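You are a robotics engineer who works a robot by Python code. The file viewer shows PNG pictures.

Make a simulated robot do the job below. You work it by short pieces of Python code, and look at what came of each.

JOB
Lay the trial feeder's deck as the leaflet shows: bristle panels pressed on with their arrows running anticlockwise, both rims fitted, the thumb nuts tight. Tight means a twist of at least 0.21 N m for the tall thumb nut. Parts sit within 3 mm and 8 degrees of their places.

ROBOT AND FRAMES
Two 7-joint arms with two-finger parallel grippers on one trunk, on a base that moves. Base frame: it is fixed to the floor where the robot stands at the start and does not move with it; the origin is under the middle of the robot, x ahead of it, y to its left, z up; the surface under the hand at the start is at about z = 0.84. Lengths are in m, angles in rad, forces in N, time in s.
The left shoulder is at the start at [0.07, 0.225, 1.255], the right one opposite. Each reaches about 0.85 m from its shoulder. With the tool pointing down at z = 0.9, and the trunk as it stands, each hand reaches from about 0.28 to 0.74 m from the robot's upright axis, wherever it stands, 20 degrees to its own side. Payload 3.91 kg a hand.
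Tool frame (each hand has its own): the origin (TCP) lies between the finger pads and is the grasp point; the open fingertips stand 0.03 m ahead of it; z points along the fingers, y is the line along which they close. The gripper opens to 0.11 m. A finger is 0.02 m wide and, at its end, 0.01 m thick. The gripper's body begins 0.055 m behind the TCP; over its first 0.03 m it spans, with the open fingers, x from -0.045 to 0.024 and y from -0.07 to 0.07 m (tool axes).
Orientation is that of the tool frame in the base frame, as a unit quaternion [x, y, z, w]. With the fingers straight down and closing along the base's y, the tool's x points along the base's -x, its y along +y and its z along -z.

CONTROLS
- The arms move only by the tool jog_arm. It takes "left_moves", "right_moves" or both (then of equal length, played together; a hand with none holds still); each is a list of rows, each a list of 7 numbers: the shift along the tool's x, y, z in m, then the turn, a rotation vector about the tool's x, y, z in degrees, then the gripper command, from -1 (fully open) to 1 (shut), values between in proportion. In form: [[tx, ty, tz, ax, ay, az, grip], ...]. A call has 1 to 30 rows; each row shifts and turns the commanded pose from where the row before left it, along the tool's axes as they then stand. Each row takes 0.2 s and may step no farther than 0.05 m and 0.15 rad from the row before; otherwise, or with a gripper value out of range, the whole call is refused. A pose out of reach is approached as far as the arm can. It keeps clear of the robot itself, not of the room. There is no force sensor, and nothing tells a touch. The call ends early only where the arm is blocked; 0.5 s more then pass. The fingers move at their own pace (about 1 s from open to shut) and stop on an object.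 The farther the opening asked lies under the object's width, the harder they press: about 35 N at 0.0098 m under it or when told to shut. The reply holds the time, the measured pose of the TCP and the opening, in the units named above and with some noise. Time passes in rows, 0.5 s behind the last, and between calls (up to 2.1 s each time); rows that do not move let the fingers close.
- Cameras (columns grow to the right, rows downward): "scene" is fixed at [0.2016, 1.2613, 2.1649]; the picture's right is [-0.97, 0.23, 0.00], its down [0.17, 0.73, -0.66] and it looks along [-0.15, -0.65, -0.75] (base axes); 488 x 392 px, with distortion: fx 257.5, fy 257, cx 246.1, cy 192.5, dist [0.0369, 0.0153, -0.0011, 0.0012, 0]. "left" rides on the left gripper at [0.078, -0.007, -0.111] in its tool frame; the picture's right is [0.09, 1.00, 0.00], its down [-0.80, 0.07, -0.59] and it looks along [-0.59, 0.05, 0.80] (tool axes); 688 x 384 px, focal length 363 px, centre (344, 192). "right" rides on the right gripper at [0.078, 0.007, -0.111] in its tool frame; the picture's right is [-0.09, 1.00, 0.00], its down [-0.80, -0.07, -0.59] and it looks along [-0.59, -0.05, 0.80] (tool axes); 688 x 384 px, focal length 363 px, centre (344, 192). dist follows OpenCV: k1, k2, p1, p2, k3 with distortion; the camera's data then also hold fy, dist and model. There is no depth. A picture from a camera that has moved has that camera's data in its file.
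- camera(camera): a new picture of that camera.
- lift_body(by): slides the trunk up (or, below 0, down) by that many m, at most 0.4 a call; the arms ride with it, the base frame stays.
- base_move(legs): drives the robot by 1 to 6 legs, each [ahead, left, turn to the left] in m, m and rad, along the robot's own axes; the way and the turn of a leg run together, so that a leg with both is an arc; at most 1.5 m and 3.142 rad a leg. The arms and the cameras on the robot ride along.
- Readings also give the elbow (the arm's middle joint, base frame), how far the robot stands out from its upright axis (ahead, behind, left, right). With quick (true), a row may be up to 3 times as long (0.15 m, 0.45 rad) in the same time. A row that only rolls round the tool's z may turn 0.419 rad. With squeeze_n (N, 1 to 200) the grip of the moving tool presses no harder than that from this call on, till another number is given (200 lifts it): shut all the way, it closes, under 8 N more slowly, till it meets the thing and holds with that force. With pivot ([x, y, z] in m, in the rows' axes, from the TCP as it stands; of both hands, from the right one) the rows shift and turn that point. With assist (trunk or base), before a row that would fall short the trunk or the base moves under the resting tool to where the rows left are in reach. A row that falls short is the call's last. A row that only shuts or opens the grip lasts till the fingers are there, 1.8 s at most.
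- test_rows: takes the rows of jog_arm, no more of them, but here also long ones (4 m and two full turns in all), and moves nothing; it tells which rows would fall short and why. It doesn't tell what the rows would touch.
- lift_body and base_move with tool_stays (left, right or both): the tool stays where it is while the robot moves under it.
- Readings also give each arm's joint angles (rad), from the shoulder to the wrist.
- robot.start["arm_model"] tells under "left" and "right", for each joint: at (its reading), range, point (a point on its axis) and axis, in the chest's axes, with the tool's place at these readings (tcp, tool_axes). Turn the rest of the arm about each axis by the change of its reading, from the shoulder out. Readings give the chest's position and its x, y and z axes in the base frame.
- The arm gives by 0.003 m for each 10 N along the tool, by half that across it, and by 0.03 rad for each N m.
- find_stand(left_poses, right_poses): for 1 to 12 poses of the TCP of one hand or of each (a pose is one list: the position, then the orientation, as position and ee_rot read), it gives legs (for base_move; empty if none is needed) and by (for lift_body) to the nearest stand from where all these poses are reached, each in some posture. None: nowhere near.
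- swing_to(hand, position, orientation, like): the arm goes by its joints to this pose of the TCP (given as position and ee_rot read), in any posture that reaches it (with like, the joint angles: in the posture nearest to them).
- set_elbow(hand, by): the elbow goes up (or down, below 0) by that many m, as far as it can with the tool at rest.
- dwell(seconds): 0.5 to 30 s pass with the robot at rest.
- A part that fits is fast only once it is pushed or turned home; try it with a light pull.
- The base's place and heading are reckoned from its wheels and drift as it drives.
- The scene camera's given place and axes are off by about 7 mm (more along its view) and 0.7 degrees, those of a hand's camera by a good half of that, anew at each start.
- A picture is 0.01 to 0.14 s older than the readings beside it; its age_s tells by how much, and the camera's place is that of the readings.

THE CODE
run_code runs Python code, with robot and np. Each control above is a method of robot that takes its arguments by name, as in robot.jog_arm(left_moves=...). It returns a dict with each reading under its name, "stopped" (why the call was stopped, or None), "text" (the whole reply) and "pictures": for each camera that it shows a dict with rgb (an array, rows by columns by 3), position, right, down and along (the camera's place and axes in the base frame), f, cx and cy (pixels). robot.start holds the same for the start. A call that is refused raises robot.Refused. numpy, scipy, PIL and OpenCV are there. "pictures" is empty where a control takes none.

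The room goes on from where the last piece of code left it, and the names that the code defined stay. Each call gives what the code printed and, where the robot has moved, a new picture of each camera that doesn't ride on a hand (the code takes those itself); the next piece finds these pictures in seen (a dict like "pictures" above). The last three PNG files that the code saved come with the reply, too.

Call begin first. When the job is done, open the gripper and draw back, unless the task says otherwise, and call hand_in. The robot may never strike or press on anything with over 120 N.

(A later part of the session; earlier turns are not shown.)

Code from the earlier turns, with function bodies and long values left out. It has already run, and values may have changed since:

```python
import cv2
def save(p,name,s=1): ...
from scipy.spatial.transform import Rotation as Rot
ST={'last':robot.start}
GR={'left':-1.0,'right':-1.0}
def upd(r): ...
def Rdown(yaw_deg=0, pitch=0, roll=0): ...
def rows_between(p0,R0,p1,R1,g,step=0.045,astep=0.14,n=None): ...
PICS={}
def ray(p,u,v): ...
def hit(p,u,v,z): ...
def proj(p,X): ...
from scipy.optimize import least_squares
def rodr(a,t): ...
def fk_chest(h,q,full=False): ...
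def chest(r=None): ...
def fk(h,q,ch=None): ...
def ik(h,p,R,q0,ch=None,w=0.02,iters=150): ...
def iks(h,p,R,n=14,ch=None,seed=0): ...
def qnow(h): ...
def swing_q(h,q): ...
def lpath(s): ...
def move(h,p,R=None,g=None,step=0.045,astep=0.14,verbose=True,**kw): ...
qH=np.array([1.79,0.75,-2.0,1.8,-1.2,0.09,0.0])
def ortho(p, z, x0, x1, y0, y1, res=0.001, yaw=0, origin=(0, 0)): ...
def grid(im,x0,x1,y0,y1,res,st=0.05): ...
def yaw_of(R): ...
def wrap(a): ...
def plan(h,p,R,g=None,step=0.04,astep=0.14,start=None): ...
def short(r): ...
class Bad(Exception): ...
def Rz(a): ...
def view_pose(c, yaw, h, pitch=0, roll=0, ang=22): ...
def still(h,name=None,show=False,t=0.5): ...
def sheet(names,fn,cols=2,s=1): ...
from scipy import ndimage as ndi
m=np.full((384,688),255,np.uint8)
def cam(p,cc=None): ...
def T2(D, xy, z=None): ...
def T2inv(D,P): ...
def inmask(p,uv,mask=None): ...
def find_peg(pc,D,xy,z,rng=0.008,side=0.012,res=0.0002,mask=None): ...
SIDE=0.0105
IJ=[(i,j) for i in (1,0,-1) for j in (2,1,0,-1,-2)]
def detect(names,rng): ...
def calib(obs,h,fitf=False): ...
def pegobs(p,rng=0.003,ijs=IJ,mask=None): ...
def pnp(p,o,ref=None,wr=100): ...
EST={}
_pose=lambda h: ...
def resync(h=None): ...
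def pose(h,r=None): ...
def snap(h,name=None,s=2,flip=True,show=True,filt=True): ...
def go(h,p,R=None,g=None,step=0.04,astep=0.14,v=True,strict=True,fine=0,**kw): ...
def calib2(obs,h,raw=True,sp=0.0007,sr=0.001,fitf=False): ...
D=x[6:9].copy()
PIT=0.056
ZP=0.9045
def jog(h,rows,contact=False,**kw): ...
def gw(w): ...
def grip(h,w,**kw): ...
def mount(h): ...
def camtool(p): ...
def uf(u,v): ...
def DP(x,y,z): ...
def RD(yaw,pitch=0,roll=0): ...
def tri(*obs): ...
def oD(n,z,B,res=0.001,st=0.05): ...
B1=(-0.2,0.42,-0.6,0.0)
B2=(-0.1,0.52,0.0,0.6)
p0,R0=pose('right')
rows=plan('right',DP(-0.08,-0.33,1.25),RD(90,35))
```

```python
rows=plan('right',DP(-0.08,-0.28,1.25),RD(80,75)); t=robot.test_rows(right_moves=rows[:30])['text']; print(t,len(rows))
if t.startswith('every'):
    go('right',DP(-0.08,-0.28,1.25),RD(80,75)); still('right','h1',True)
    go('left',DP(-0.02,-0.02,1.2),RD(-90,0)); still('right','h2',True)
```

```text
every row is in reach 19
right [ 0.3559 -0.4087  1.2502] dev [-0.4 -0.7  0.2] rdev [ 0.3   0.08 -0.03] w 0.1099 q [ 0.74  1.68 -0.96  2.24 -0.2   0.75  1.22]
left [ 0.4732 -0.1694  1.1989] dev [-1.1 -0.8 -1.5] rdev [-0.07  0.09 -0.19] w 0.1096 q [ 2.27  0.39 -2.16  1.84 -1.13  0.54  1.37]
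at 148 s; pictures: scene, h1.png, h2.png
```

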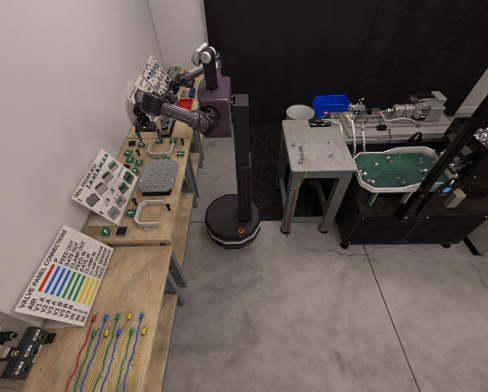

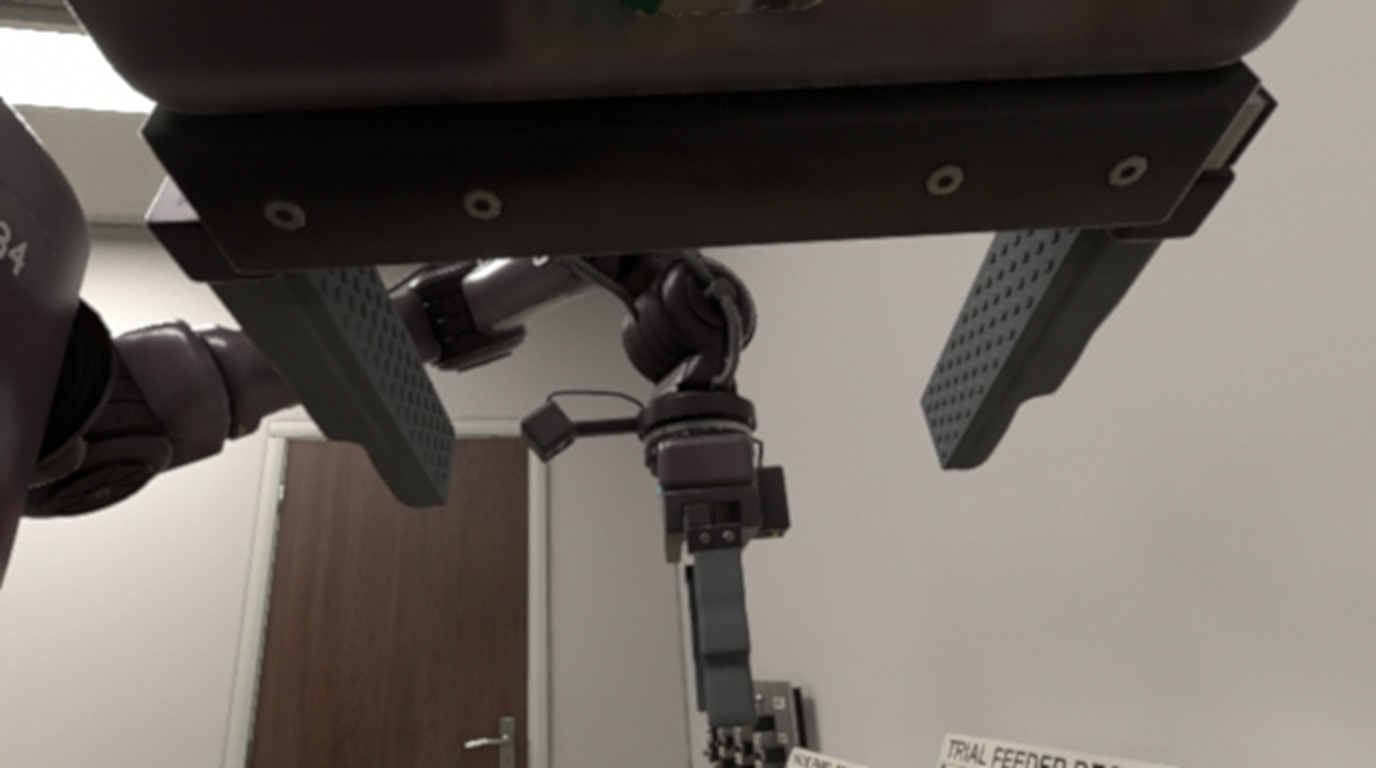

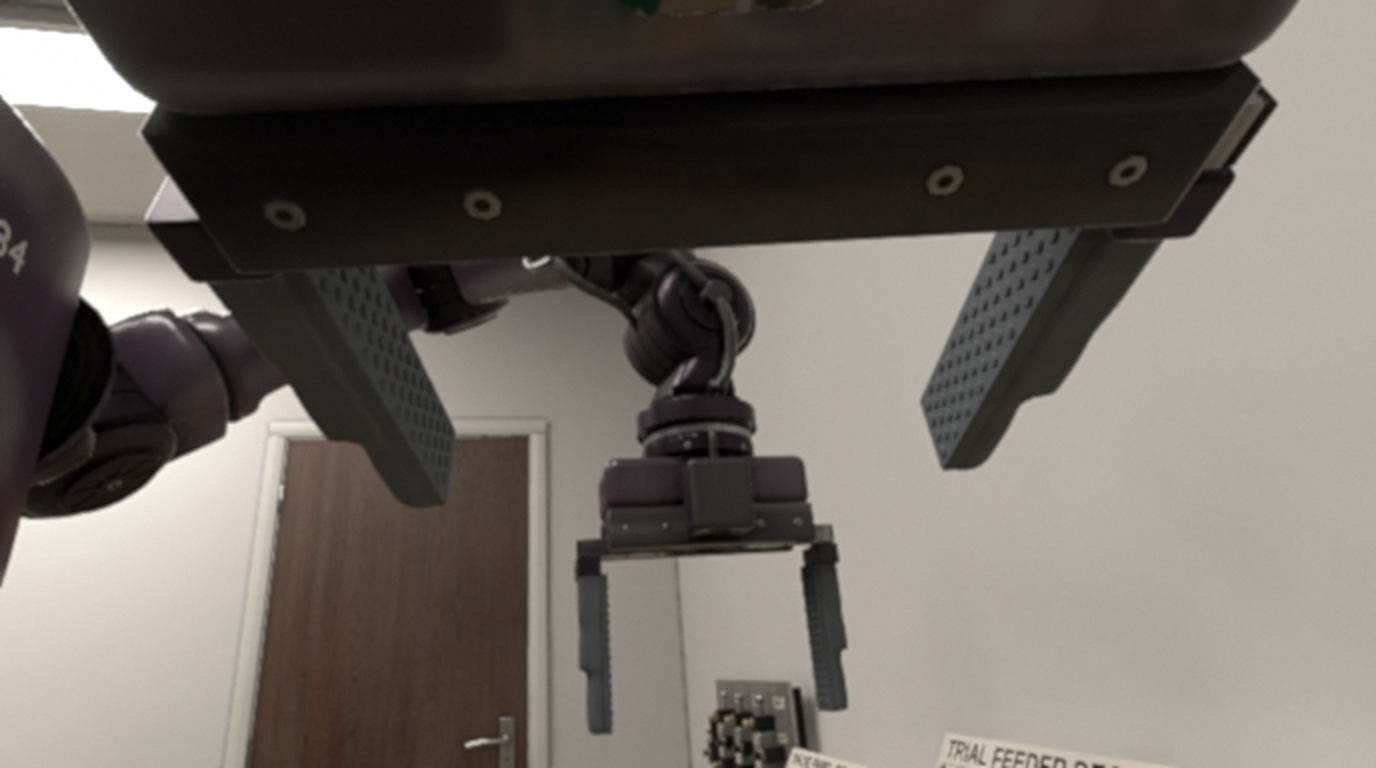

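```python
go('left',DP(-0.02,0.05,1.15),RD(-90,0))
go('right',DP(-0.2,-0.36,1.22),RD(45,0))
sc=seen['scene']
def sray(u,v):
    K=np.array([[257.5,0,246.1],[0,257,192.5],[0,0,1]]); n=cv2.undistortPoints(np.array([[[u,v]]],float),K,np.array([0.0369,0.0153,-0.0011,0.0012,0]))[0,0]
    return np.array(sc['position']),np.array(sc['right'])*n[0]+np.array(sc['down'])*n[1]+np.array(sc['along'])
def shit(u,v,z):
    o,d=sray(u,v); return T2inv(D,o+d*(z-o[2])/d[2])[0].round(3)
print('table leg',shit(286,233,0),shit(281,188,0),'top',shit(291,172,0.8),shit(282,121,0.8),'curtain',shit(215,155,0),shit(270,150,0),'base',shit(205,220,0.15),shit(261,222,0.15),shit(233,244,0.15),'bench leg',shit(178,303,0),shit(195,206,0))
print(T2inv(D,ST['last']['robot x, y, heading'][:2]),ST['last']['stands out'])
PARTS=dict(C1=(0.202,-0.09),C2=(0.073,-0.203),C3=(0.233,-0.402),C4=(0.228,0.437),S1=(0.198,-0.176),S2=(0.276,-0.211),S3=(0.310,-0.292),S4=(0.10,-0.45),S5=(-0.013,-0.45),S6=(-0.004,-0.206),S7=(-0.102,-0.275),S8=(0.123,0.30),K1=(0.29,-0.127),K2=(0.317,-0.422),K3=(0.14,0.437))
def chest_at(bx,by,hd,zc):
    p=T2(D,[bx,by])[0]; C=Rz(D[2]+hd).as_matrix(); return np.r_[p,zc]+C@[0.012,0,0],C
def margin(ch,xy,z,hd):
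    q,e,m,el=ik('left',DP(*xy,z),RD(hd-170),qH,ch,iters=32)
    return m if e<1e-3 else -1
cells=[(0.056,0.112),(0.056,-0.112),(-0.056,0.112),(-0.056,-0.112)]
for bx,by,hd,zc in [(-0.45,-0.35,0,1.33),(-0.45,-0.33,-30,1.33),(-0.45,-0.33,-45,1.33),(-0.45,-0.33,-45,1.25),(-0.45,-0.25,-45,1.33)]:
    ch=chest_at(bx,by,hd,zc); print(bx,by,hd,zc)
    print('  ',' '.join('%s %.2f/%.2f'%(k,margin(ch,v,0.875,hd),margin(ch,v,1.0,hd)) for k,v in PARTS.items() if v[1]<0))
    print('  ',' '.join('%.2f/%.2f'%(margin(ch,v,0.93,hd),margin(ch,v,1.02,hd)) for v in cells))
```

```text
left [ 0.4906 -0.1003  1.1498] dev [ 0.9  0.5 -0.3] rdev [-0.23  0.11  0.13] w 0.1096 q [ 2.19  0.58 -2.23  1.9  -1.13  0.38  1.22]
STOP None ['right hand out of reach, approached as far as the arm can: row 8 (row 8: joint 1, 4 at its end (1 is at the shoulder); short by 0.01 m and 0.087 rad)']
!! [0.2865, -0.438, 1.2356] [2.934, 1.812, -2.44, 2.525, -1.396, 0.365, 1.482]
Traceback (most recent call last):
  File "code31", line 3, in <module>
    go('right',DP(-0.2,-0.36,1.22),RD(45,0))
    ~~^^^^^^^^^^^^^^^^^^^^^^^^^^^^^^^^^^^^^^
  File "code23", line 40, in go
    if strict: raise Bad()
               ^^^^^^^^^^^
Bad
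at 155 s; pictures: scene
```

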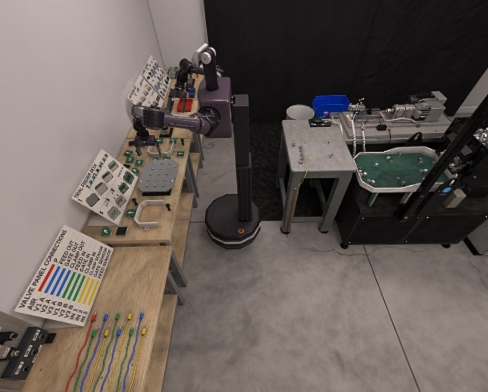

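```python
sc=seen['scene']
def sray(u,v):
    K=np.array([[257.5,0,246.1],[0,257,192.5],[0,0,1]]); n=cv2.undistortPoints(np.array([[[u,v]]],float),K,np.array([0.0369,0.0153,-0.0011,0.0012,0]))[0,0]
    return np.array(sc['position']),np.array(sc['right'])*n[0]+np.array(sc['down'])*n[1]+np.array(sc['along'])
def shit(u,v,z):
    o,d=sray(u,v); return T2inv(D,o+d*(z-o[2])/d[2])[0].round(3)
print('table leg',shit(286,233,0),shit(281,188,0),'top',shit(291,172,0.8),shit(282,121,0.8),'curtain',shit(215,155,0),shit(270,150,0),'base',shit(205,220,0.15),shit(261,222,0.15),shit(233,244,0.15),'bench leg',shit(178,303,0),shit(195,206,0))
print(T2inv(D,ST['last']['robot x, y, heading'][:2]),ST['last']['stands out'],ST['last']['right_elbow'])
PARTS=dict(C1=(0.202,-0.09),C2=(0.073,-0.203),C3=(0.233,-0.402),C4=(0.228,0.437),S1=(0.198,-0.176),S2=(0.276,-0.211),S3=(0.310,-0.292),S4=(0.10,-0.45),S5=(-0.013,-0.45),S6=(-0.004,-0.206),S7=(-0.102,-0.275),S8=(0.123,0.30),K1=(0.29,-0.127),K2=(0.317,-0.422),K3=(0.14,0.437))
def chest_at(bx,by,hd,zc):
    p=T2(D,[bx,by])[0]; C=Rz(D[2]+hd).as_matrix(); return np.r_[p,zc]+C@[0.012,0,0],C
def margin(ch,xy,z,hd):
    q,e,m,el=ik('left',DP(*xy,z),RD(hd-170),qH,ch,iters=32)
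    return m if e<1e-3 else -1
cells=[(0.056,0.112),(0.056,-0.112),(-0.056,0.112),(-0.056,-0.112)]
for bx,by,hd,zc in [(-0.45,-0.35,0,1.33),(-0.45,-0.33,-30,1.33),(-0.45,-0.33,-45,1.33),(-0.45,-0.33,-45,1.25),(-0.45,-0.25,-45,1.33)]:
    ch=chest_at(bx,by,hd,zc); print(bx,by,hd,zc)
    print('  ',' '.join('%s %.2f/%.2f'%(k,margin(ch,v,0.875,hd),margin(ch,v,1.0,hd)) for k,v in PARTS.items() if v[1]<0))
    print('  ',' '.join('%.2f/%.2f'%(margin(ch,v,0.93,hd),margin(ch,v,1.02,hd)) for v in cells))
save(seen['scene']['rgb'][20:300,100:380],'z.png',4)
```

```text
table leg [-1.011 -0.08 ] [-1.019 -0.684] top [-0.96  -0.113] [-0.957 -0.802] curtain [-0.221 -1.268] [-0.938 -1.366] base [-0.225 -0.132] [-0.76  -0.107] [-0.501  0.13 ] bench leg [-0.064  0.58 ] [-0.07  -0.424]
[[-0.4944 -0.1189]] [0.541, 0.265, 0.46, 0.59] [-0.0515, -0.6825, 1.309]
-0.45 -0.35 0 1.33
   C1 0.06/0.28 C2 0.41/0.32 C3 -1.00/-1.00 S1 0.07/0.28 S2 -1.00/-1.00 S3 -1.00/-1.00 S4 -1.00/0.03 S5 0.20/0.24 S6 0.41/0.32 S7 0.39/0.34 K1 -1.00/-1.00 K2 -1.00/-1.00
   0.36/0.19 0.36/0.27 0.34/0.06 0.34/0.22
-0.45 -0.33 -30 1.33
   C1 0.50/0.17 C2 0.48/0.15 C3 0.42/0.28 S1 0.47/0.21 S2 0.46/0.25 S3 -1.00/0.23 S4 0.41/0.31 S5 0.41/0.33 S6 0.50/0.11 S7 0.33/0.01 K1 0.40/0.24 K2 -1.00/-1.00
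   0.40/0.20 0.35/0.03 0.34/0.20 0.24/0.06
-0.45 -0.33 -45 1.33
   C1 0.50/0.13 C2 0.54/0.15 C3 0.46/0.24 S1 0.55/0.10 S2 0.52/0.17 S3 0.47/0.23 S4 0.45/0.25 S5 0.43/0.25 S6 0.39/0.12 S7 0.20/-1.00 K1 0.51/0.15 K2 -1.00/0.27
   0.32/0.21 0.45/0.28 0.08/-1.00 0.19/0.01
-0.45 -0.33 -45 1.25
   C1 0.28/-1.00 C2 0.29/0.02 C3 0.32/0.13 S1 0.26/-1.00 S2 0.30/-1.00 S3 0.32/0.08 S4 0.31/0.15 S5 0.30/0.18 S6 0.21/0.01 S7 -1.00/-1.00 K1 0.30/-1.00 K2 0.27/0.16
   0.23/0.11 0.29/0.23 -1.00/-1.00 0.03/-1.00
-0.45 -0.25 -45 1.33
   C1 0.55/0.10 C2 0.53/0.10 C3 0.44/0.27 S1 0.51/0.13 S2 0.49/0.21 S3 0.36/0.25 S4 0.43/0.29 S5 0.42/0.31 S6 0.42/0.10 S7 0.30/-1.00 K1 0.52/0.18 K2 -1.00/-1.00
   0.34/0.21 0.40/0.15 0.11/-1.00 0.13/-1.00
at 155 s; pictures: z.png
```

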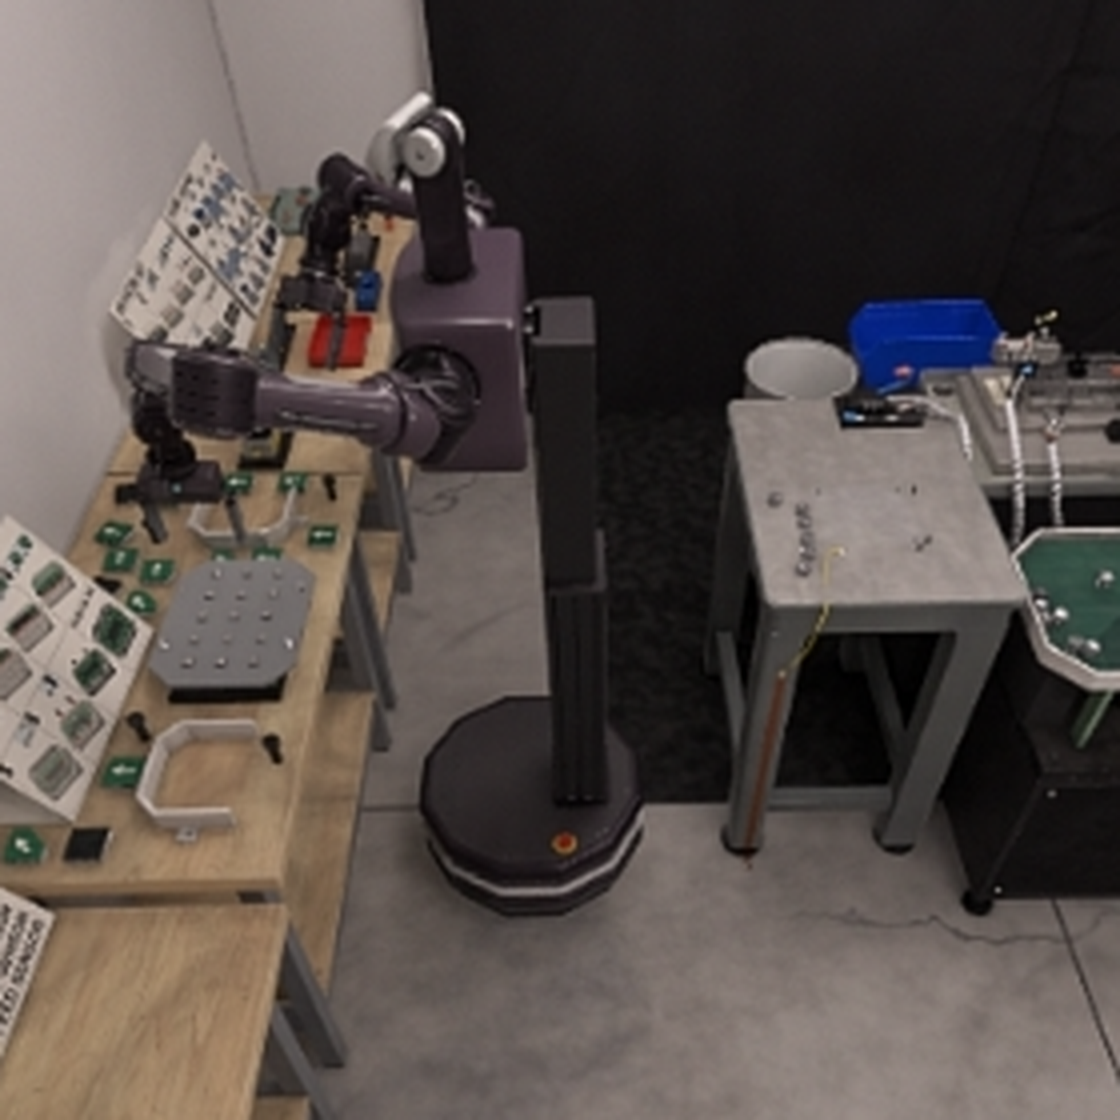

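```python
def base_D():
    x,y,a=ST['last']['robot x, y, heading']; return np.r_[T2inv(D,[x,y])[0],np.degrees(a)-D[2]]
def RP(x,y,z):
    bx,by,a=ST['last']['robot x, y, heading']; return T2((bx,by,np.degrees(a)),[x,y],z)[0]
rows=plan('right',RP(0.40,-0.42,1.25),RD(40,25)); t=robot.test_rows(right_moves=rows)['text']; print(t)
if t.startswith('every'): go('right',RP(0.40,-0.42,1.25),RD(40,25))
def drive(bx,by,hd):
    b=base_D(); d=T2inv(b,[bx,by])[0]; legs=[]
    if np.linalg.norm(d)>0.004: legs.append([float(d[0]),float(d[1]),0.0])
    if abs(hd-b[2])>1: legs.append([0.0,0.0,float(np.radians(hd-b[2]))])
    r=upd(robot.base_move(legs=legs)); 
    if r['stopped']: print('BASE STOP',r['stopped'],r['text'])
    r=upd(robot.dwell(seconds=2)); resync(); print('base',base_D(),r['stands out'])
def trunk(zc):
    r=upd(robot.lift_body(by=float(zc-ST['last']['chest position'][2])))
    if r['stopped']: print('LIFT STOP',r['stopped'])
    r=upd(robot.dwell(seconds=0.7)); resync()
go('left',DP(-0.05,0.15,1.12),RD(-90,0))
drive(-0.455,-0.32,-27)
print(ST['last']['text'])
```

```text
every row is in reach
right [ 0.287  -0.6557  1.2496] dev [ 0.2 -1.2 -0.5] rdev [0.37 0.13 0.31] w 0.1099 q [ 1.39  1.78 -1.03  2.02 -1.47  0.38  1.21]
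left [0.484  0.0025 1.1202] dev [ 0.5 -1.4  0.3] rdev [-0.   -0.   -0.03] w 0.1096 q [ 2.15  0.93 -2.27  2.   -1.23  0.21  0.98]
base [ -0.4511  -0.3189 -27.9919] [0.511, 0.265, 0.54, 0.581]
clock: 162.5
left_position: [0.4936, -0.4528, 1.1197]
left_ee_rot: [0.912, 0.411, 0.001, -0.002]
left_gripper_width: 0.1096
left_joint angles: [2.15, 0.93, -2.276, 1.997, -1.234, 0.208, 0.979]
left_elbow: [0.4651, -0.1755, 1.4751]
right_position: [0.0072, -0.9383, 1.2502]
right_ee_rot: [0.012, 0.976, -0.002, 0.216]
right_gripper_width: 0.1099
right_joint angles: [1.391, 1.78, -1.03, 2.011, -1.47, 0.374, 1.204]
right_elbow: [-0.3386, -0.7746, 1.4001]
trunk travel left (down, up): [-0.876, 0.064]
robot x, y, heading: [-0.014, -0.3613, -0.719]
stands out: [0.511, 0.265, 0.54, 0.581]
chest position: [-0.0047, -0.364, 1.3815]
chest axes: [[0.7518, -0.6594, -0.0068], [0.6594, 0.7518, -0.003], [0.0071, -0.0022, 1.0]]
at 163 s; pictures: scene
```

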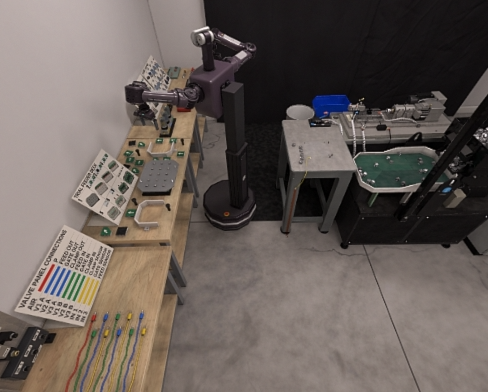

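```python
def rawcam(p): return cam(dict(p,position=p['position_raw']))
def fitD(pics,rng=0.012,ijs=IJ,v=True):
    global D
    for rg in [rng,0.003]:
        O=[]
        for p in pics:
            pc=cam(p)
            for ij in ijs:
                a=find_peg(pc,D,np.array(ij)*PIT,ZP,rg,SIDE)
                if a is not None: O.append((ij,a[2][:2],id(p)))
        xy=np.array([o[0] for o in O])*PIT; P=np.array([o[1] for o in O])
        s=least_squares(lambda d:(T2(d,xy)-P).ravel()*1000,D,loss='soft_l1',f_scale=0.5,x_scale=[0.001,0.001,0.2]); dD=s.x-D; D=s.x
        e=s.fun.reshape(-1,2)
        if v: print('D',D,'shift',dD*[1000,1000,1],len(O),[ (e[[o[2]==id(p) for o in O]].mean(0).round(1).tolist(),e[[o[2]==id(p) for o in O]].std(0).max().round(2)) for p in pics if any(o[2]==id(p) for o in O)])
ps=[]
for yw,hh in [(-90,0.23),(-180,0.23),(-270,0.23)]:
    p,R=view_pose(DP(0,0,0.9),D[2]+yw,hh); go('left',p,R); ps.append(still('left'))
fitD(ps)
```

```text
left [ 0.5015 -0.1399  1.0188] dev [ 0.  -0.7 -0.2] rdev [ 0.25  0.05 -0.19] w 0.1096 q [ 1.57  2.   -1.91  2.02 -1.26 -0.15  0.48]
left [ 0.5136 -0.1559  1.0188] dev [ 1.3  1.8 -0.2] rdev [-0.33  0.15  0.23] w 0.1096 q [ 1.43  1.92 -1.8   2.   -1.2  -0.1  -1.02]
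left [ 0.4944 -0.168   1.0182] dev [-0.3  0.6 -1.1] rdev [-0.07  0.09 -0.03] w 0.1096 q [ 1.26  1.92 -1.68  2.09 -1.16 -0.11 -2.52]
D [  0.5001  -0.1584 -14.2118] shift [ 2.0126 -4.5134 -1.008 ] 27 [([0.2, -0.2], np.float64(0.2)), ([0.5, 0.1], np.float64(0.53)), ([-0.7, 0.1], np.float64(0.3))]
D [  0.5     -0.1584 -14.1927] shift [-0.0431 -0.0255  0.0191] 25 [([0.3, -0.1], np.float64(0.19)), ([0.5, 0.1], np.float64(0.5)), ([-0.8, 0.1], np.float64(0.3))]
at 172 s; pictures: scene
```

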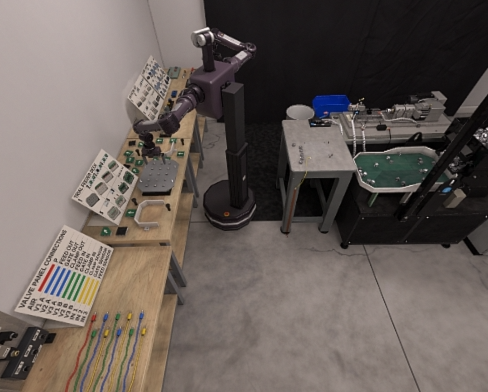

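```python
go('left',DP(0.05,-0.05,1.03),RD(-180))
p,R=view_pose(DP(0.198,-0.176,0.854),D[2]-90,0.24,0,0,24); print(T2inv(D,p),p)
p,R=view_pose(DP(0.198,-0.176,0.854),D[2]-180,0.24); go('left',p,R); still('left','p1',True)
p,R=view_pose(DP(0.198,-0.176,0.854),D[2]-270,0.24); go('left',p,R); still('left','p2',True)
```

```text
left [ 0.5358 -0.2205  1.0312] dev [-0.5 -1.8  1.6] rdev [-0.13 -0.1   0.06] w 0.1096 q [ 1.28  1.72 -1.58  1.98 -1.26 -0.08 -0.86]
[[ 0.198  -0.1471]] [ 0.6559 -0.3496  0.983 ]
left [ 0.6686 -0.3811  0.9826] dev [ 1.8  1.5 -0.5] rdev [ 0.2  -0.26 -0.17] w 0.1096 q [ 1.28  0.99 -1.56  1.17 -1.3  -0.07 -0.93]
left [ 0.6442 -0.396   0.982 ] dev [ 0.  -0.  -1.3] rdev [ 0.09  0.07 -0.03] w 0.1096 q [ 1.4   0.99 -1.75  1.28 -1.23 -0.   -2.37]
at 181 s; pictures: scene, p1.png, p2.png
```

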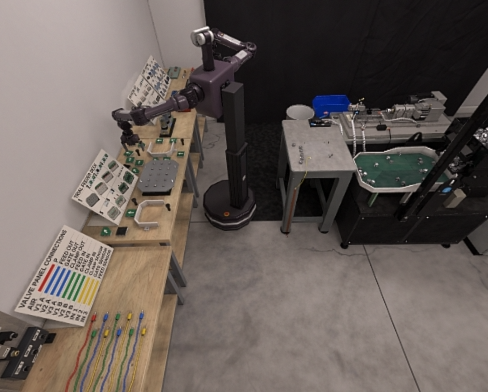

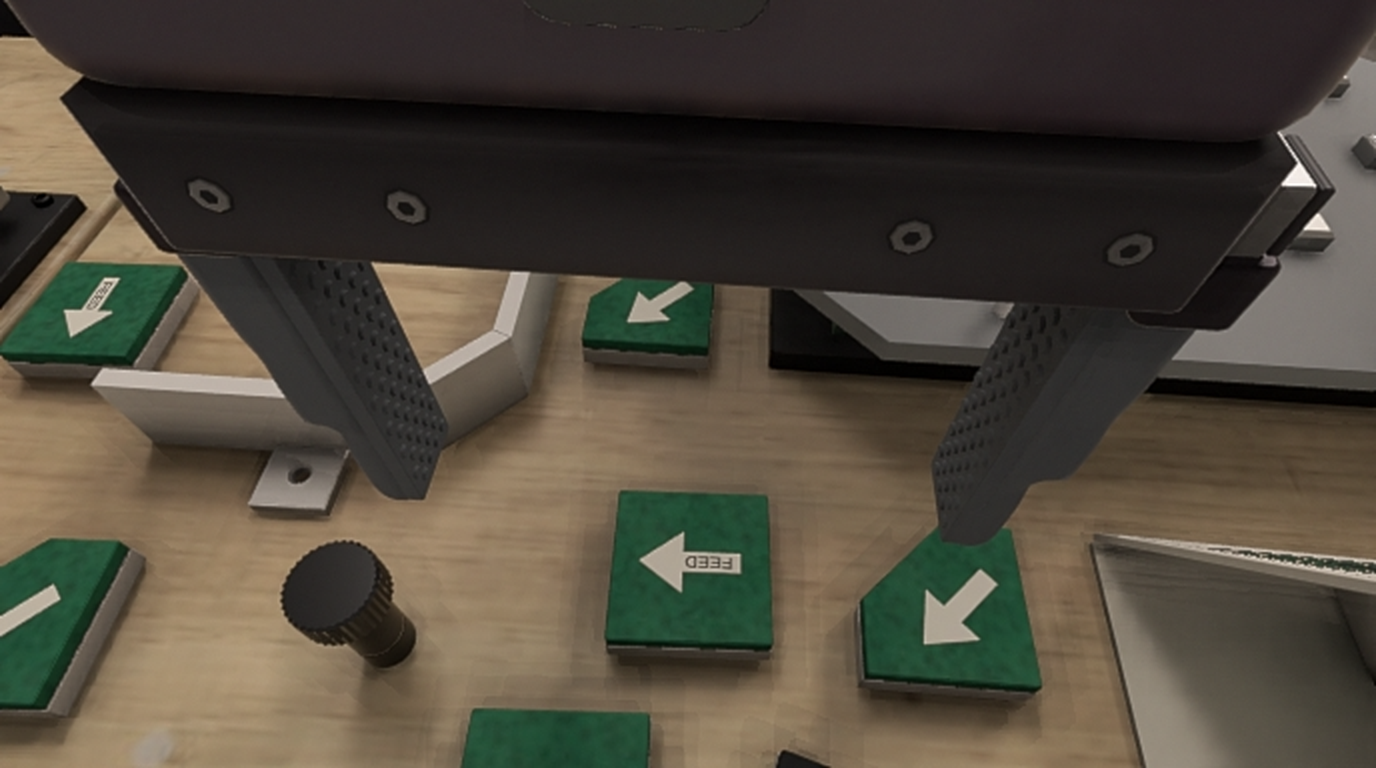

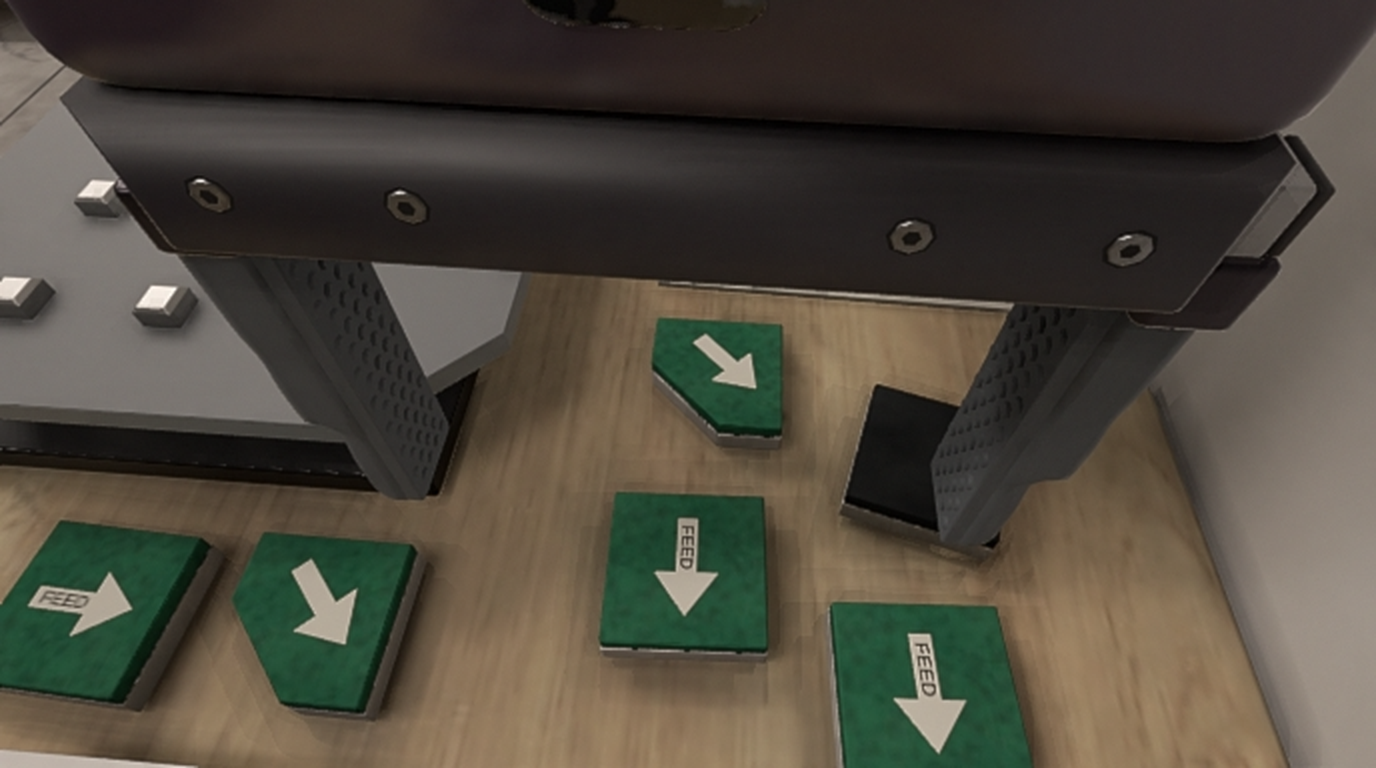

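```python
def fmt(t): return (t[0]*1000).round(1),[float(a) for a in t[1]]
print('tip',fmt(tri(('p1',638,560),('p2',685,617))))
print('c near-right',fmt(tri(('p1',620,491),('p2',601,642))))
print('c near-left',fmt(tri(('p1',767,495),('p2',616,493))))
print('c far-left',fmt(tri(('p1',773,646),('p2',764,496))))
print('c far-right',fmt(tri(('p1',607,640),('p2',767,647))))
print('C1 tip',fmt(tri(('p1',922,645),('p2',757,388))))
print('C2 tip',fmt(tri(('p1',627,323),('p2',345,645))))
def crop(n,u0,v0,u1,v1,s): return cv2.resize(np.ascontiguousarray(PICS[n]['rgb'][::-1,::-1][v0:v1,u0:u1]),None,fx=s,fy=s,interpolation=cv2.INTER_CUBIC)
sheet([crop('p1',280,130,380,200,7),crop('p2',310,150,410,220,7),crop('p2',0,80,100,170,7)[:490],crop('p1',0,125,100,195,7)],'sheet.png')
B=(0.15,0.25,-0.23,-0.05)
sheet([oD('p1',0.854,B,0.00025,0.01),oD('p2',0.854,B,0.00025,0.01)],'z.png',2)
```

```text
tip (array([ 196.7, -191.5,  854.7]), [1.0, 1.0])
c near-right (array([ 170.1, -201.6,  853.3]), [0.9, 0.9])
c near-left (array([ 167.3, -147.6,  853.9]), [1.2, 1.2])
c far-left (array([ 221.8, -144.8,  855. ]), [1.3, 1.3])
c far-right (array([ 224.1, -198.4,  852.9]), [0.9, 0.9])
C1 tip (array([217.9, -97.5, 857.1]), [1.7, 1.7])
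C2 tip (array([  87.3, -209.8,  852.6]), [1.3, 1.3])
at 181 s; pictures: sheet.png, z.png
```

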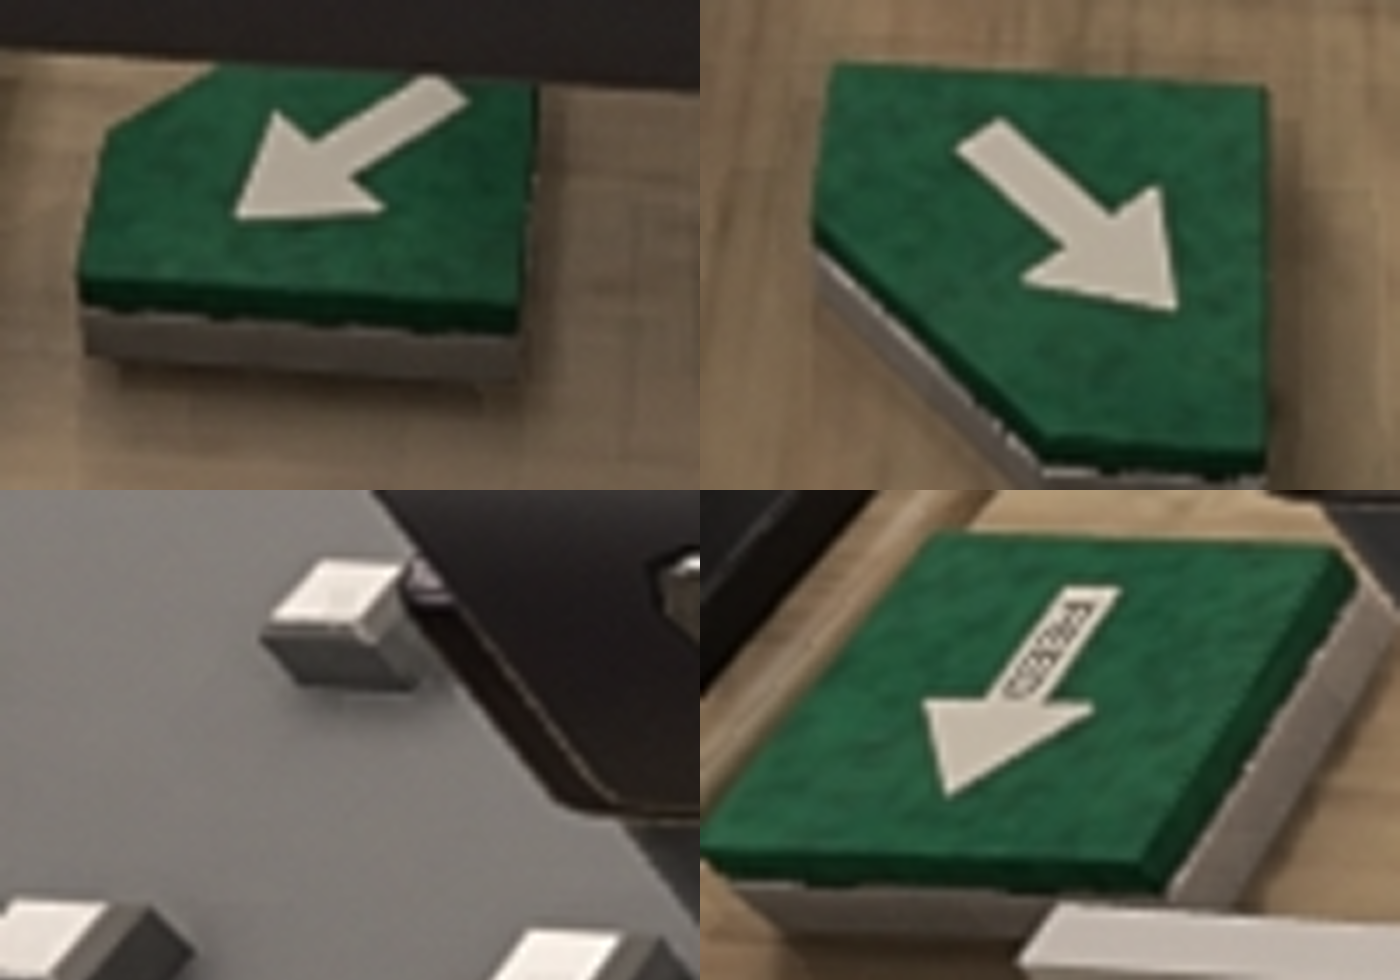

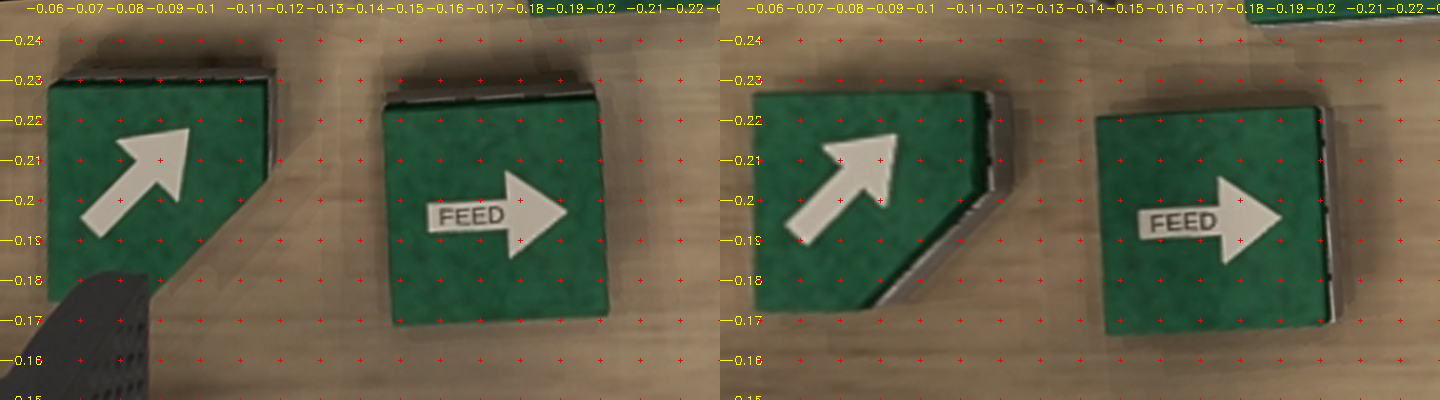

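```python
def vdrop(n,top,bots,z):
    pc=cam(PICS[n]); P=hit(pc,*uf(*top),z); out=[]
    for b in bots:
        zs=np.linspace(0,0.07,701); uv=proj(pc,P-np.outer(zs,[0,0,1])); out.append(round(1000*zs[np.linalg.norm(uv-uf(*b),axis=1).argmin()],1))
    return out
print('panel',vdrop('p1',(280+80/7,130+278/7),[(280+82/7,130+305/7),(280+86/7,130+357/7)],0.854),vdrop('p1',(280+520/7,130+305/7),[(280+519/7,130+332/7),(280+516/7,130+382/7)],0.854))
print('panel',vdrop('p1',(0+(1328-700)/7,125+(548-490)/7),[((1355-700)/7,125+(578-490)/7),((1402-700)/7,125+(625-490)/7)],0.854))
print('peg',vdrop('p2',(258/7,80+(638-490)/7),[(298/7,80+(686-490)/7)],0.902),vdrop('p2',(378/7,80+(643-490)/7),[(415/7,80+(690-490)/7)],0.902))
print('peg',vdrop('cal5',(200+298/4,150+490/4),[(200+302/4,150+516/4)],0.902),vdrop('cal5',(200+378/4,150+132/4),[(200+381/4,150+161/4)],0.902))
print('rim',vdrop('p1',(92/2,384/2),[(153/2,443/2)],0.88),'lug',vdrop('p1',(249/2,507/2),[(253/2,515/2)],0.845))
for n in ['p1','p2']: print((PICS[n]['position']-PICS[n]['position_raw'])*1000)
HS=0.027
SQ=np.array([[HS,HS],[-HS,HS],[-HS,-HS],[HS,-HS]])
CH=0.029
# corner panel in its own frame: arrow points at -45 deg, chamfer at (-x,-y)
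CO=np.array([[HS,HS],[-HS,HS],[-HS,-HS+CH],[-HS+CH,-HS],[HS,-HS]])
def chan(p,kind):
    a=p['rgb'].astype(np.float32)
    if kind=='K': return -np.log(a.mean(2)+25)
    return np.clip((a[...,1]-a[...,0])/(a[...,1]+a[...,0]+20),-0.05,0.18)*4
def hull_pts(pc,P3,npts=14):
    uv=proj(pc,P3); h=cv2.convexHull(uv.astype(np.float32),returnPoints=False).ravel(); out=[]; c=uv.mean(0)
    for a,b in zip(h,np.roll(h,-1)):
        L=np.linalg.norm(uv[b]-uv[a])
        if L<12: continue
        n=np.array([uv[b,1]-uv[a,1],uv[a,0]-uv[b,0]])/L
        if n@(uv[a]-c)<0: n=-n
        for t in np.linspace(0.1,0.9,max(3,int(L/5))): out.append((a,b,t,n))
    return out
def samp(ch,uv): return ndi.map_coordinates(ch,[uv[...,1]-0.5,uv[...,0]-0.5],order=1,mode='nearest')
def fit_sil(pc,ch,model,x0,scale,rngs=(9,5,2.5),mask=None,thr=0.05,prior=None):
    x=np.array(x0,float)
    for rg in rngs:
        P3=model(x); hp=hull_pts(pc,P3); A=np.array([h[0] for h in hp]);Bi=np.array([h[1] for h in hp]);Tt=np.array([h[2] for h in hp])[:,None];N=np.array([h[3] for h in hp])
        f=lambda x:(lambda P:proj(pc,P[A]*(1-Tt)+P[Bi]*Tt))(model(x))
        uv=f(x); ss=np.arange(-rg-1,rg+1.01,0.25)
        prof=samp(ch,uv[:,None,:]+ss[None,:,None]*N[:,None,:]); g=-ndi.gaussian_filter1d(prof,2.5,axis=1,order=1)*4
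        g[:,:4]=0;g[:,-4:]=0
        k=g.argmax(1); tgt=uv+ss[k][:,None]*N; ok=(g.max(1)>thr)&inmask(pc,tgt,mask)&inmask(pc,uv,mask)
        if ok.sum()<8: return None
        def res(x):
            e=((f(x)-tgt)*N).sum(1)[ok]
            return e if prior is None else np.r_[e,(x-x0)*prior]
        s=least_squares(res,x,loss='cauchy',f_scale=max(0.5,rg/4),x_scale=scale); x=s.x
    e=s.fun[:ok.sum()]
    return dict(x=x,n=int(ok.sum()),N=len(ok),inl=int((np.abs(e)<0.8).sum()),rms=float(np.sqrt(np.mean(np.minimum(e**2,1)))),tgt=tgt[ok],P3=model(x))
def prism(poly,pose2,zt,t=0.005): 
    return np.r_[T2(pose2,poly,zt),T2(pose2,poly,zt-t)]
ZT=0.854
def fit_panel(p,kind,pose2,zt=None,fitz=False,rngs=(12,6,2.5),mask=None,raw=False):
    pc=rawcam(p) if raw else cam(p); poly=CO if kind=='C' else SQ; zt=ZT if zt is None else zt
    if fitz: return fit_sil(pc,chan(p,kind),lambda x:prism(poly,x[:3],x[3]),np.r_[pose2,zt],[.001,.001,1,.002],rngs,mask)
    return fit_sil(pc,chan(p,kind),lambda x:prism(poly,x,zt),pose2,[.001,.001,1],rngs,mask)
def toB(x,y,a): return np.r_[T2(D,[x,y])[0],a+D[2]]
def toD(P): return np.r_[T2inv(D,P[:2])[0],wrap(P[2]-D[2])]
def draw(p,fits,s=2,pc=None):
    im=cv2.resize(p['rgb'],None,fx=s,fy=s,interpolation=cv2.INTER_CUBIC); pc=pc or cam(p)
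    for f in fits:
        if f is None: continue
        P=f['P3']; uv=proj(pc,P[:len(P)//2])*s-0.5
        cv2.polylines(im,[np.round(uv*16).astype(np.int32)],True,(255,0,0),1,cv2.LINE_AA,4)
        for t in f.get('tgt',[]): cv2.circle(im,tuple(int(a) for a in t*s),1,(255,255,0),-1)
    return np.ascontiguousarray(im[::-1,::-1])
for n in ['p1','p2']:
    fs=[]
    for k,a in [('S1',-88),('C1',0),('C2',0)]:
        f=fit_panel(PICS[n],k[0],toB(*PARTS[k],a)); fs.append(f); f2=fit_panel(PICS[n],k[0],f['x'],fitz=True,rngs=(3,2))
        print(n,k,toD(f['x']),f['n'],f['inl'],round(f['rms'],2),'z',f2['x'][3])
save(draw(PICS['p2'],fs),'z.png')
```

```text
panel [np.float64(5.1), np.float64(15.2)] [np.float64(5.2), np.float64(15.2)]
panel [np.float64(5.9), np.float64(15.8)]
peg [np.float64(7.1)] [np.float64(6.9)]
peg [np.float64(7.3)] [np.float64(6.9)]
rim [np.float64(38.6)] lug [np.float64(4.8)]
[ 0.6536  0.7134 -1.975 ]
[-0.2058  0.0041  0.225 ]
p1 S1 [  0.1967  -0.1738 -87.1932] 59 59 0.2 z 0.8544272085412086
p1 C1 [ 0.2018 -0.0888  0.1507] 49 49 0.27 z 0.8526991983167382
p1 C2 [ 0.0741 -0.201  -0.126 ] 23 23 0.18 z 0.8538828452022151
p2 S1 [  0.1945  -0.1725 -87.324 ] 58 44 0.59 z 0.8582441114282356
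p2 C1 [ 0.2001 -0.0857  0.5251] 40 32 0.48 z 0.8574033533346955
p2 C2 [ 0.0707 -0.2005 -0.1404] 54 46 0.54 z 0.8570390809639243
at 181 s; pictures: z.png
```

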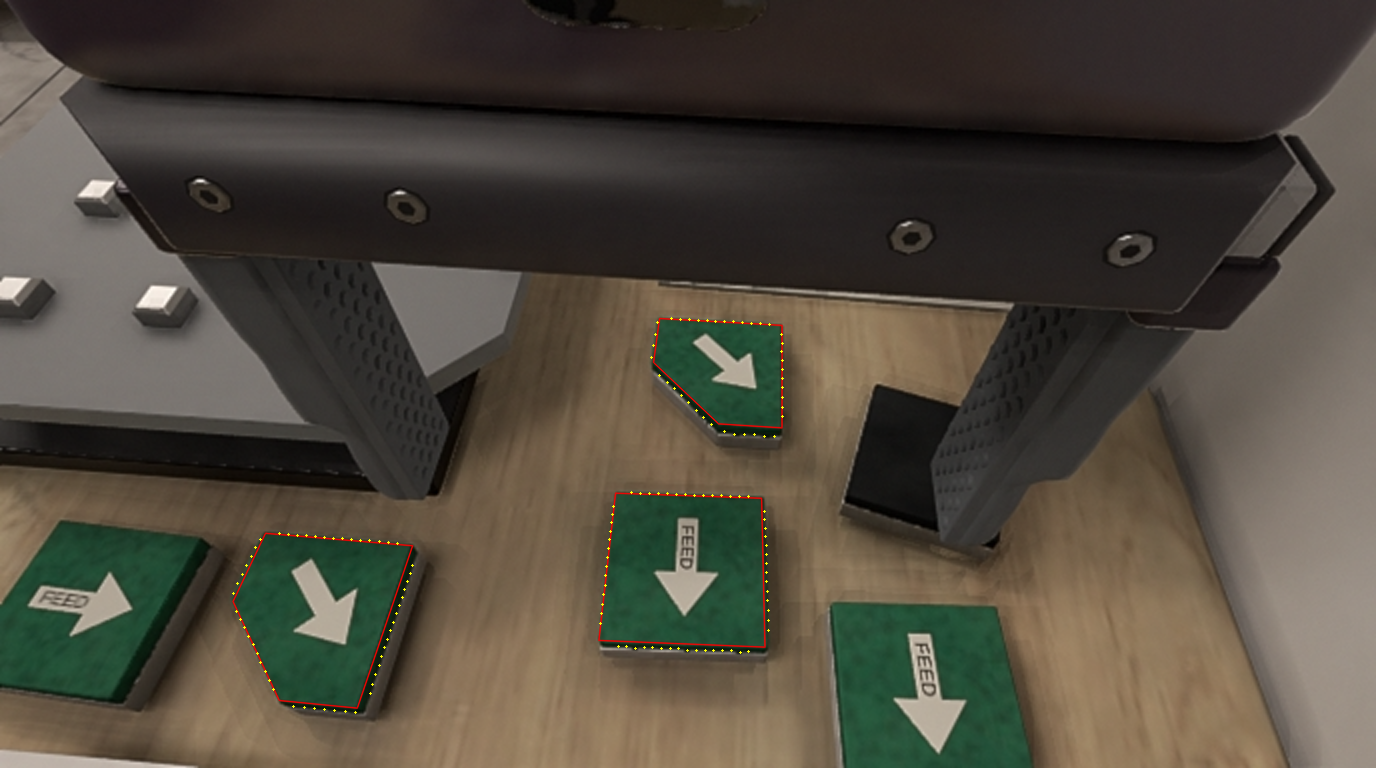

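```python
def jog(h,rows,**kw):
    r=robot.jog_arm(**{h+'_moves':rows},**kw); upd(r); E=EST[h]; dist=0; ang=0
    for w in rows:
        E['p']=E['p']+E['R'].apply(w[:3]); E['R']=E['R']*Rot.from_rotvec(np.radians(w[3:6])); dist+=np.linalg.norm(w[:3]); ang+=np.linalg.norm(w[3:6])
    GR[h]=rows[-1][6]
    p,R=_pose(h); r['dev']=(p-E['p'])*1000; r['rdev']=np.degrees((R*E['R'].inv()).as_rotvec())
    if r['stopped'] or short(r):
        print('STOP',r['stopped'],short(r)); resync(h)
    elif dist>0.0003 or ang>0.2:
        E['P']+=min(1.2,0.1+dist*8+ang*0.02)**2; E['new']=True
    return r
def settle(h,t=0.6,update=True):
    r=upd(robot.dwell(seconds=t)); E=EST[h]; p,R=_pose(h); dev=(p-E['p'])*1000
    if update and E.get('new'):
        if np.linalg.norm(dev)>4.5: print('large deviation',dev.round(1))
        k=E['P']/(E['P']+0.6**2); E['p']=E['p']+k*(p-E['p']); E['P']*=1-k; E['R']=Rot.from_rotvec((R*E['R'].inv()).as_rotvec()*k)*E['R']; E['new']=False
    return dev
def still(h,name=None,show=False,t=0.6,update=True):
    settle(h,t,update); return snap(h,name,show=show,filt=update)
def shift(h,d,step=0.01,g=None,**kw):
    p,R=pose(h); rows=plan(h,p+np.array(d),R,g,step)
    r=jog(h,rows,**kw)
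    if r['stopped'] or short(r): raise Bad()
    return r
bm=np.full((384,688),255,np.uint8)
cv2.fillPoly(bm,[np.array([(0,0),(688,0),(688,110),(642,168),(560,168),(505,153),(187,134),(75,130),(25,50),(0,20)])],0)
BODY=bm[::-1,::-1].copy()
def gmask(p,pad=2):
    ct=camtool(p); m=BODY.copy(); w=max(p['w'],0)/2
    for sg in (1,-1):
        for (x0,x1,y1,z0,z1) in [(-0.009,0.011,0.0105,0.010,0.030),(-0.010,0.012,0.0155,-0.055,0.013)]:
            P=np.array([[x,sg*(w+y),z] for x in (x0,x1) for y in (0,y1) for z in (z0,z1)])
            cv2.fillConvexPoly(m,cv2.convexHull(np.round(proj(ct,P)).astype(np.int32)),0)
    return cv2.erode(m,np.ones((2*pad+1,2*pad+1),np.uint8))
TIP=0.030
L='left'
grip(L,0.0)
go(L,DP(0.196,-0.173,0.855+TIP+0.03),RD(90)); settle(L)
go(L,DP(0.196,-0.173,0.855+TIP+0.006),RD(90),step=0.01); settle(L)
log=[]
p0=still(L,'t0')
for k in range(11):
    shift(L,[0,0,-0.001]); p=still(L,update=False); 
    f=fit_panel(dict(p,position=p0['position'],right=p0['right'],down=p0['down'],along=p0['along']),'C',toB(0.2005,-0.087,0),zt=0.855+0.0005*k,fitz=True,mask=gmask(p))
    print(round(pose(L)[0][2]-TIP,4),'read',round(_pose(L)[0][2]-TIP,4),'C1',toD(f['x'][:3]),round(f['x'][3],4))
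shift(L,[0,0,0.02]); settle(L)
m=gmask(p); save(np.ascontiguousarray((p['rgb']*(0.5+0.5*(m[...,None]>0))).astype(np.uint8)[::-1,::-1]),'z.png',2)
```

```text
left [ 0.6476 -0.3742  0.915 ] dev [-3.1  0.1  1.5] rdev [-0.07  0.09  0.13] w 0.0 q [ 1.26  0.96 -1.78  1.18 -1.07  0.01 -2.43]
left [ 0.6476 -0.3742  0.891 ] dev [ 0.9 -0.3 -0.5] rdev [-0.09 -0.07  0.13] w 0.0 q [ 1.22  0.92 -1.79  1.1  -1.01  0.02 -2.45]
Traceback (most recent call last):
  File "code38", line 46, in <module>
    print(round(pose(L)[0][2]-TIP,4),'read',round(_pose(L)[0][2]-TIP,4),'C1',toD(f['x'][:3]),round(f['x'][3],4))
                                                                                 ~^^^^^
TypeError: 'NoneType' object is not subscriptable
at 188 s; pictures: scene
```

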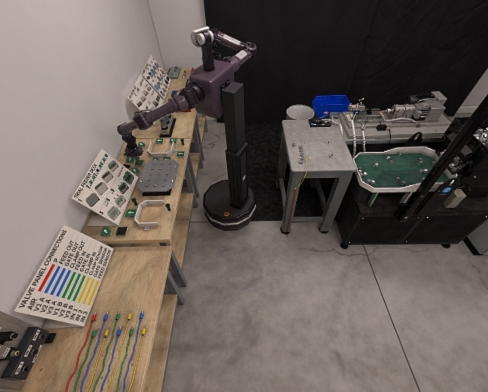

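```python
shift(L,[0,0,0.001])
for k in range(11):
    shift(L,[0,0,-0.001]); p=still(L,update=False); m=gmask(p); ct=camtool(p)
    f=fit_sil(ct,chan(p,'S'),lambda x:np.r_[T2(x[:3],SQ,x[3]),T2(x[:3],SQ,x[3]+0.005)],[0,0,0,0.030+max(0,0.005-0.001*k)],[.001,.001,1,.002],(10,5,2.5),m)
    print(round(pose(L)[0][2]-TIP,4),'read',round(_pose(L)[0][2]-TIP,4),f['x']*[1000,1000,1,1000],f['n'],f['inl'],round(f['rms'],2))
shift(L,[0,0,0.02]); settle(L)
save(draw(dict(p,rgb=(p['rgb']*(0.6+0.4*(m[...,None]>0))).astype(np.uint8)),[f],pc=ct),'z.png')
```

```text
0.8596 read 0.8594 [ 2.3019  0.6264 -2.5118 32.4804] 70 70 0.17
0.8586 read 0.8574 [ 2.6315  0.7738 -2.5219 31.4823] 70 70 0.18
0.8576 read 0.8575 [ 2.5426  0.7208 -2.5451 31.5039] 70 70 0.16
0.8566 read 0.857 [ 2.6973  0.9518 -2.5023 31.1986] 70 70 0.17
0.8556 read 0.857 [ 2.7232  0.9459 -2.5432 31.1623] 70 70 0.17
0.8546 read 0.857 [ 2.724   0.9295 -2.5069 31.1324] 70 70 0.16
0.8536 read 0.857 [ 2.7443  0.9297 -2.4732 31.0949] 70 70 0.18
0.8526 read 0.857 [ 2.7226  0.9398 -2.5148 31.157 ] 70 70 0.16
0.8516 read 0.857 [ 2.7243  0.9457 -2.4815 31.0911] 70 70 0.18
0.8506 read 0.857 [ 2.7159  0.9596 -2.5093 31.1337] 70 70 0.18
0.8496 read 0.857 [ 2.7493  0.9471 -2.4806 31.0691] 70 70 0.17
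at 201 s; pictures: scene, z.png
```

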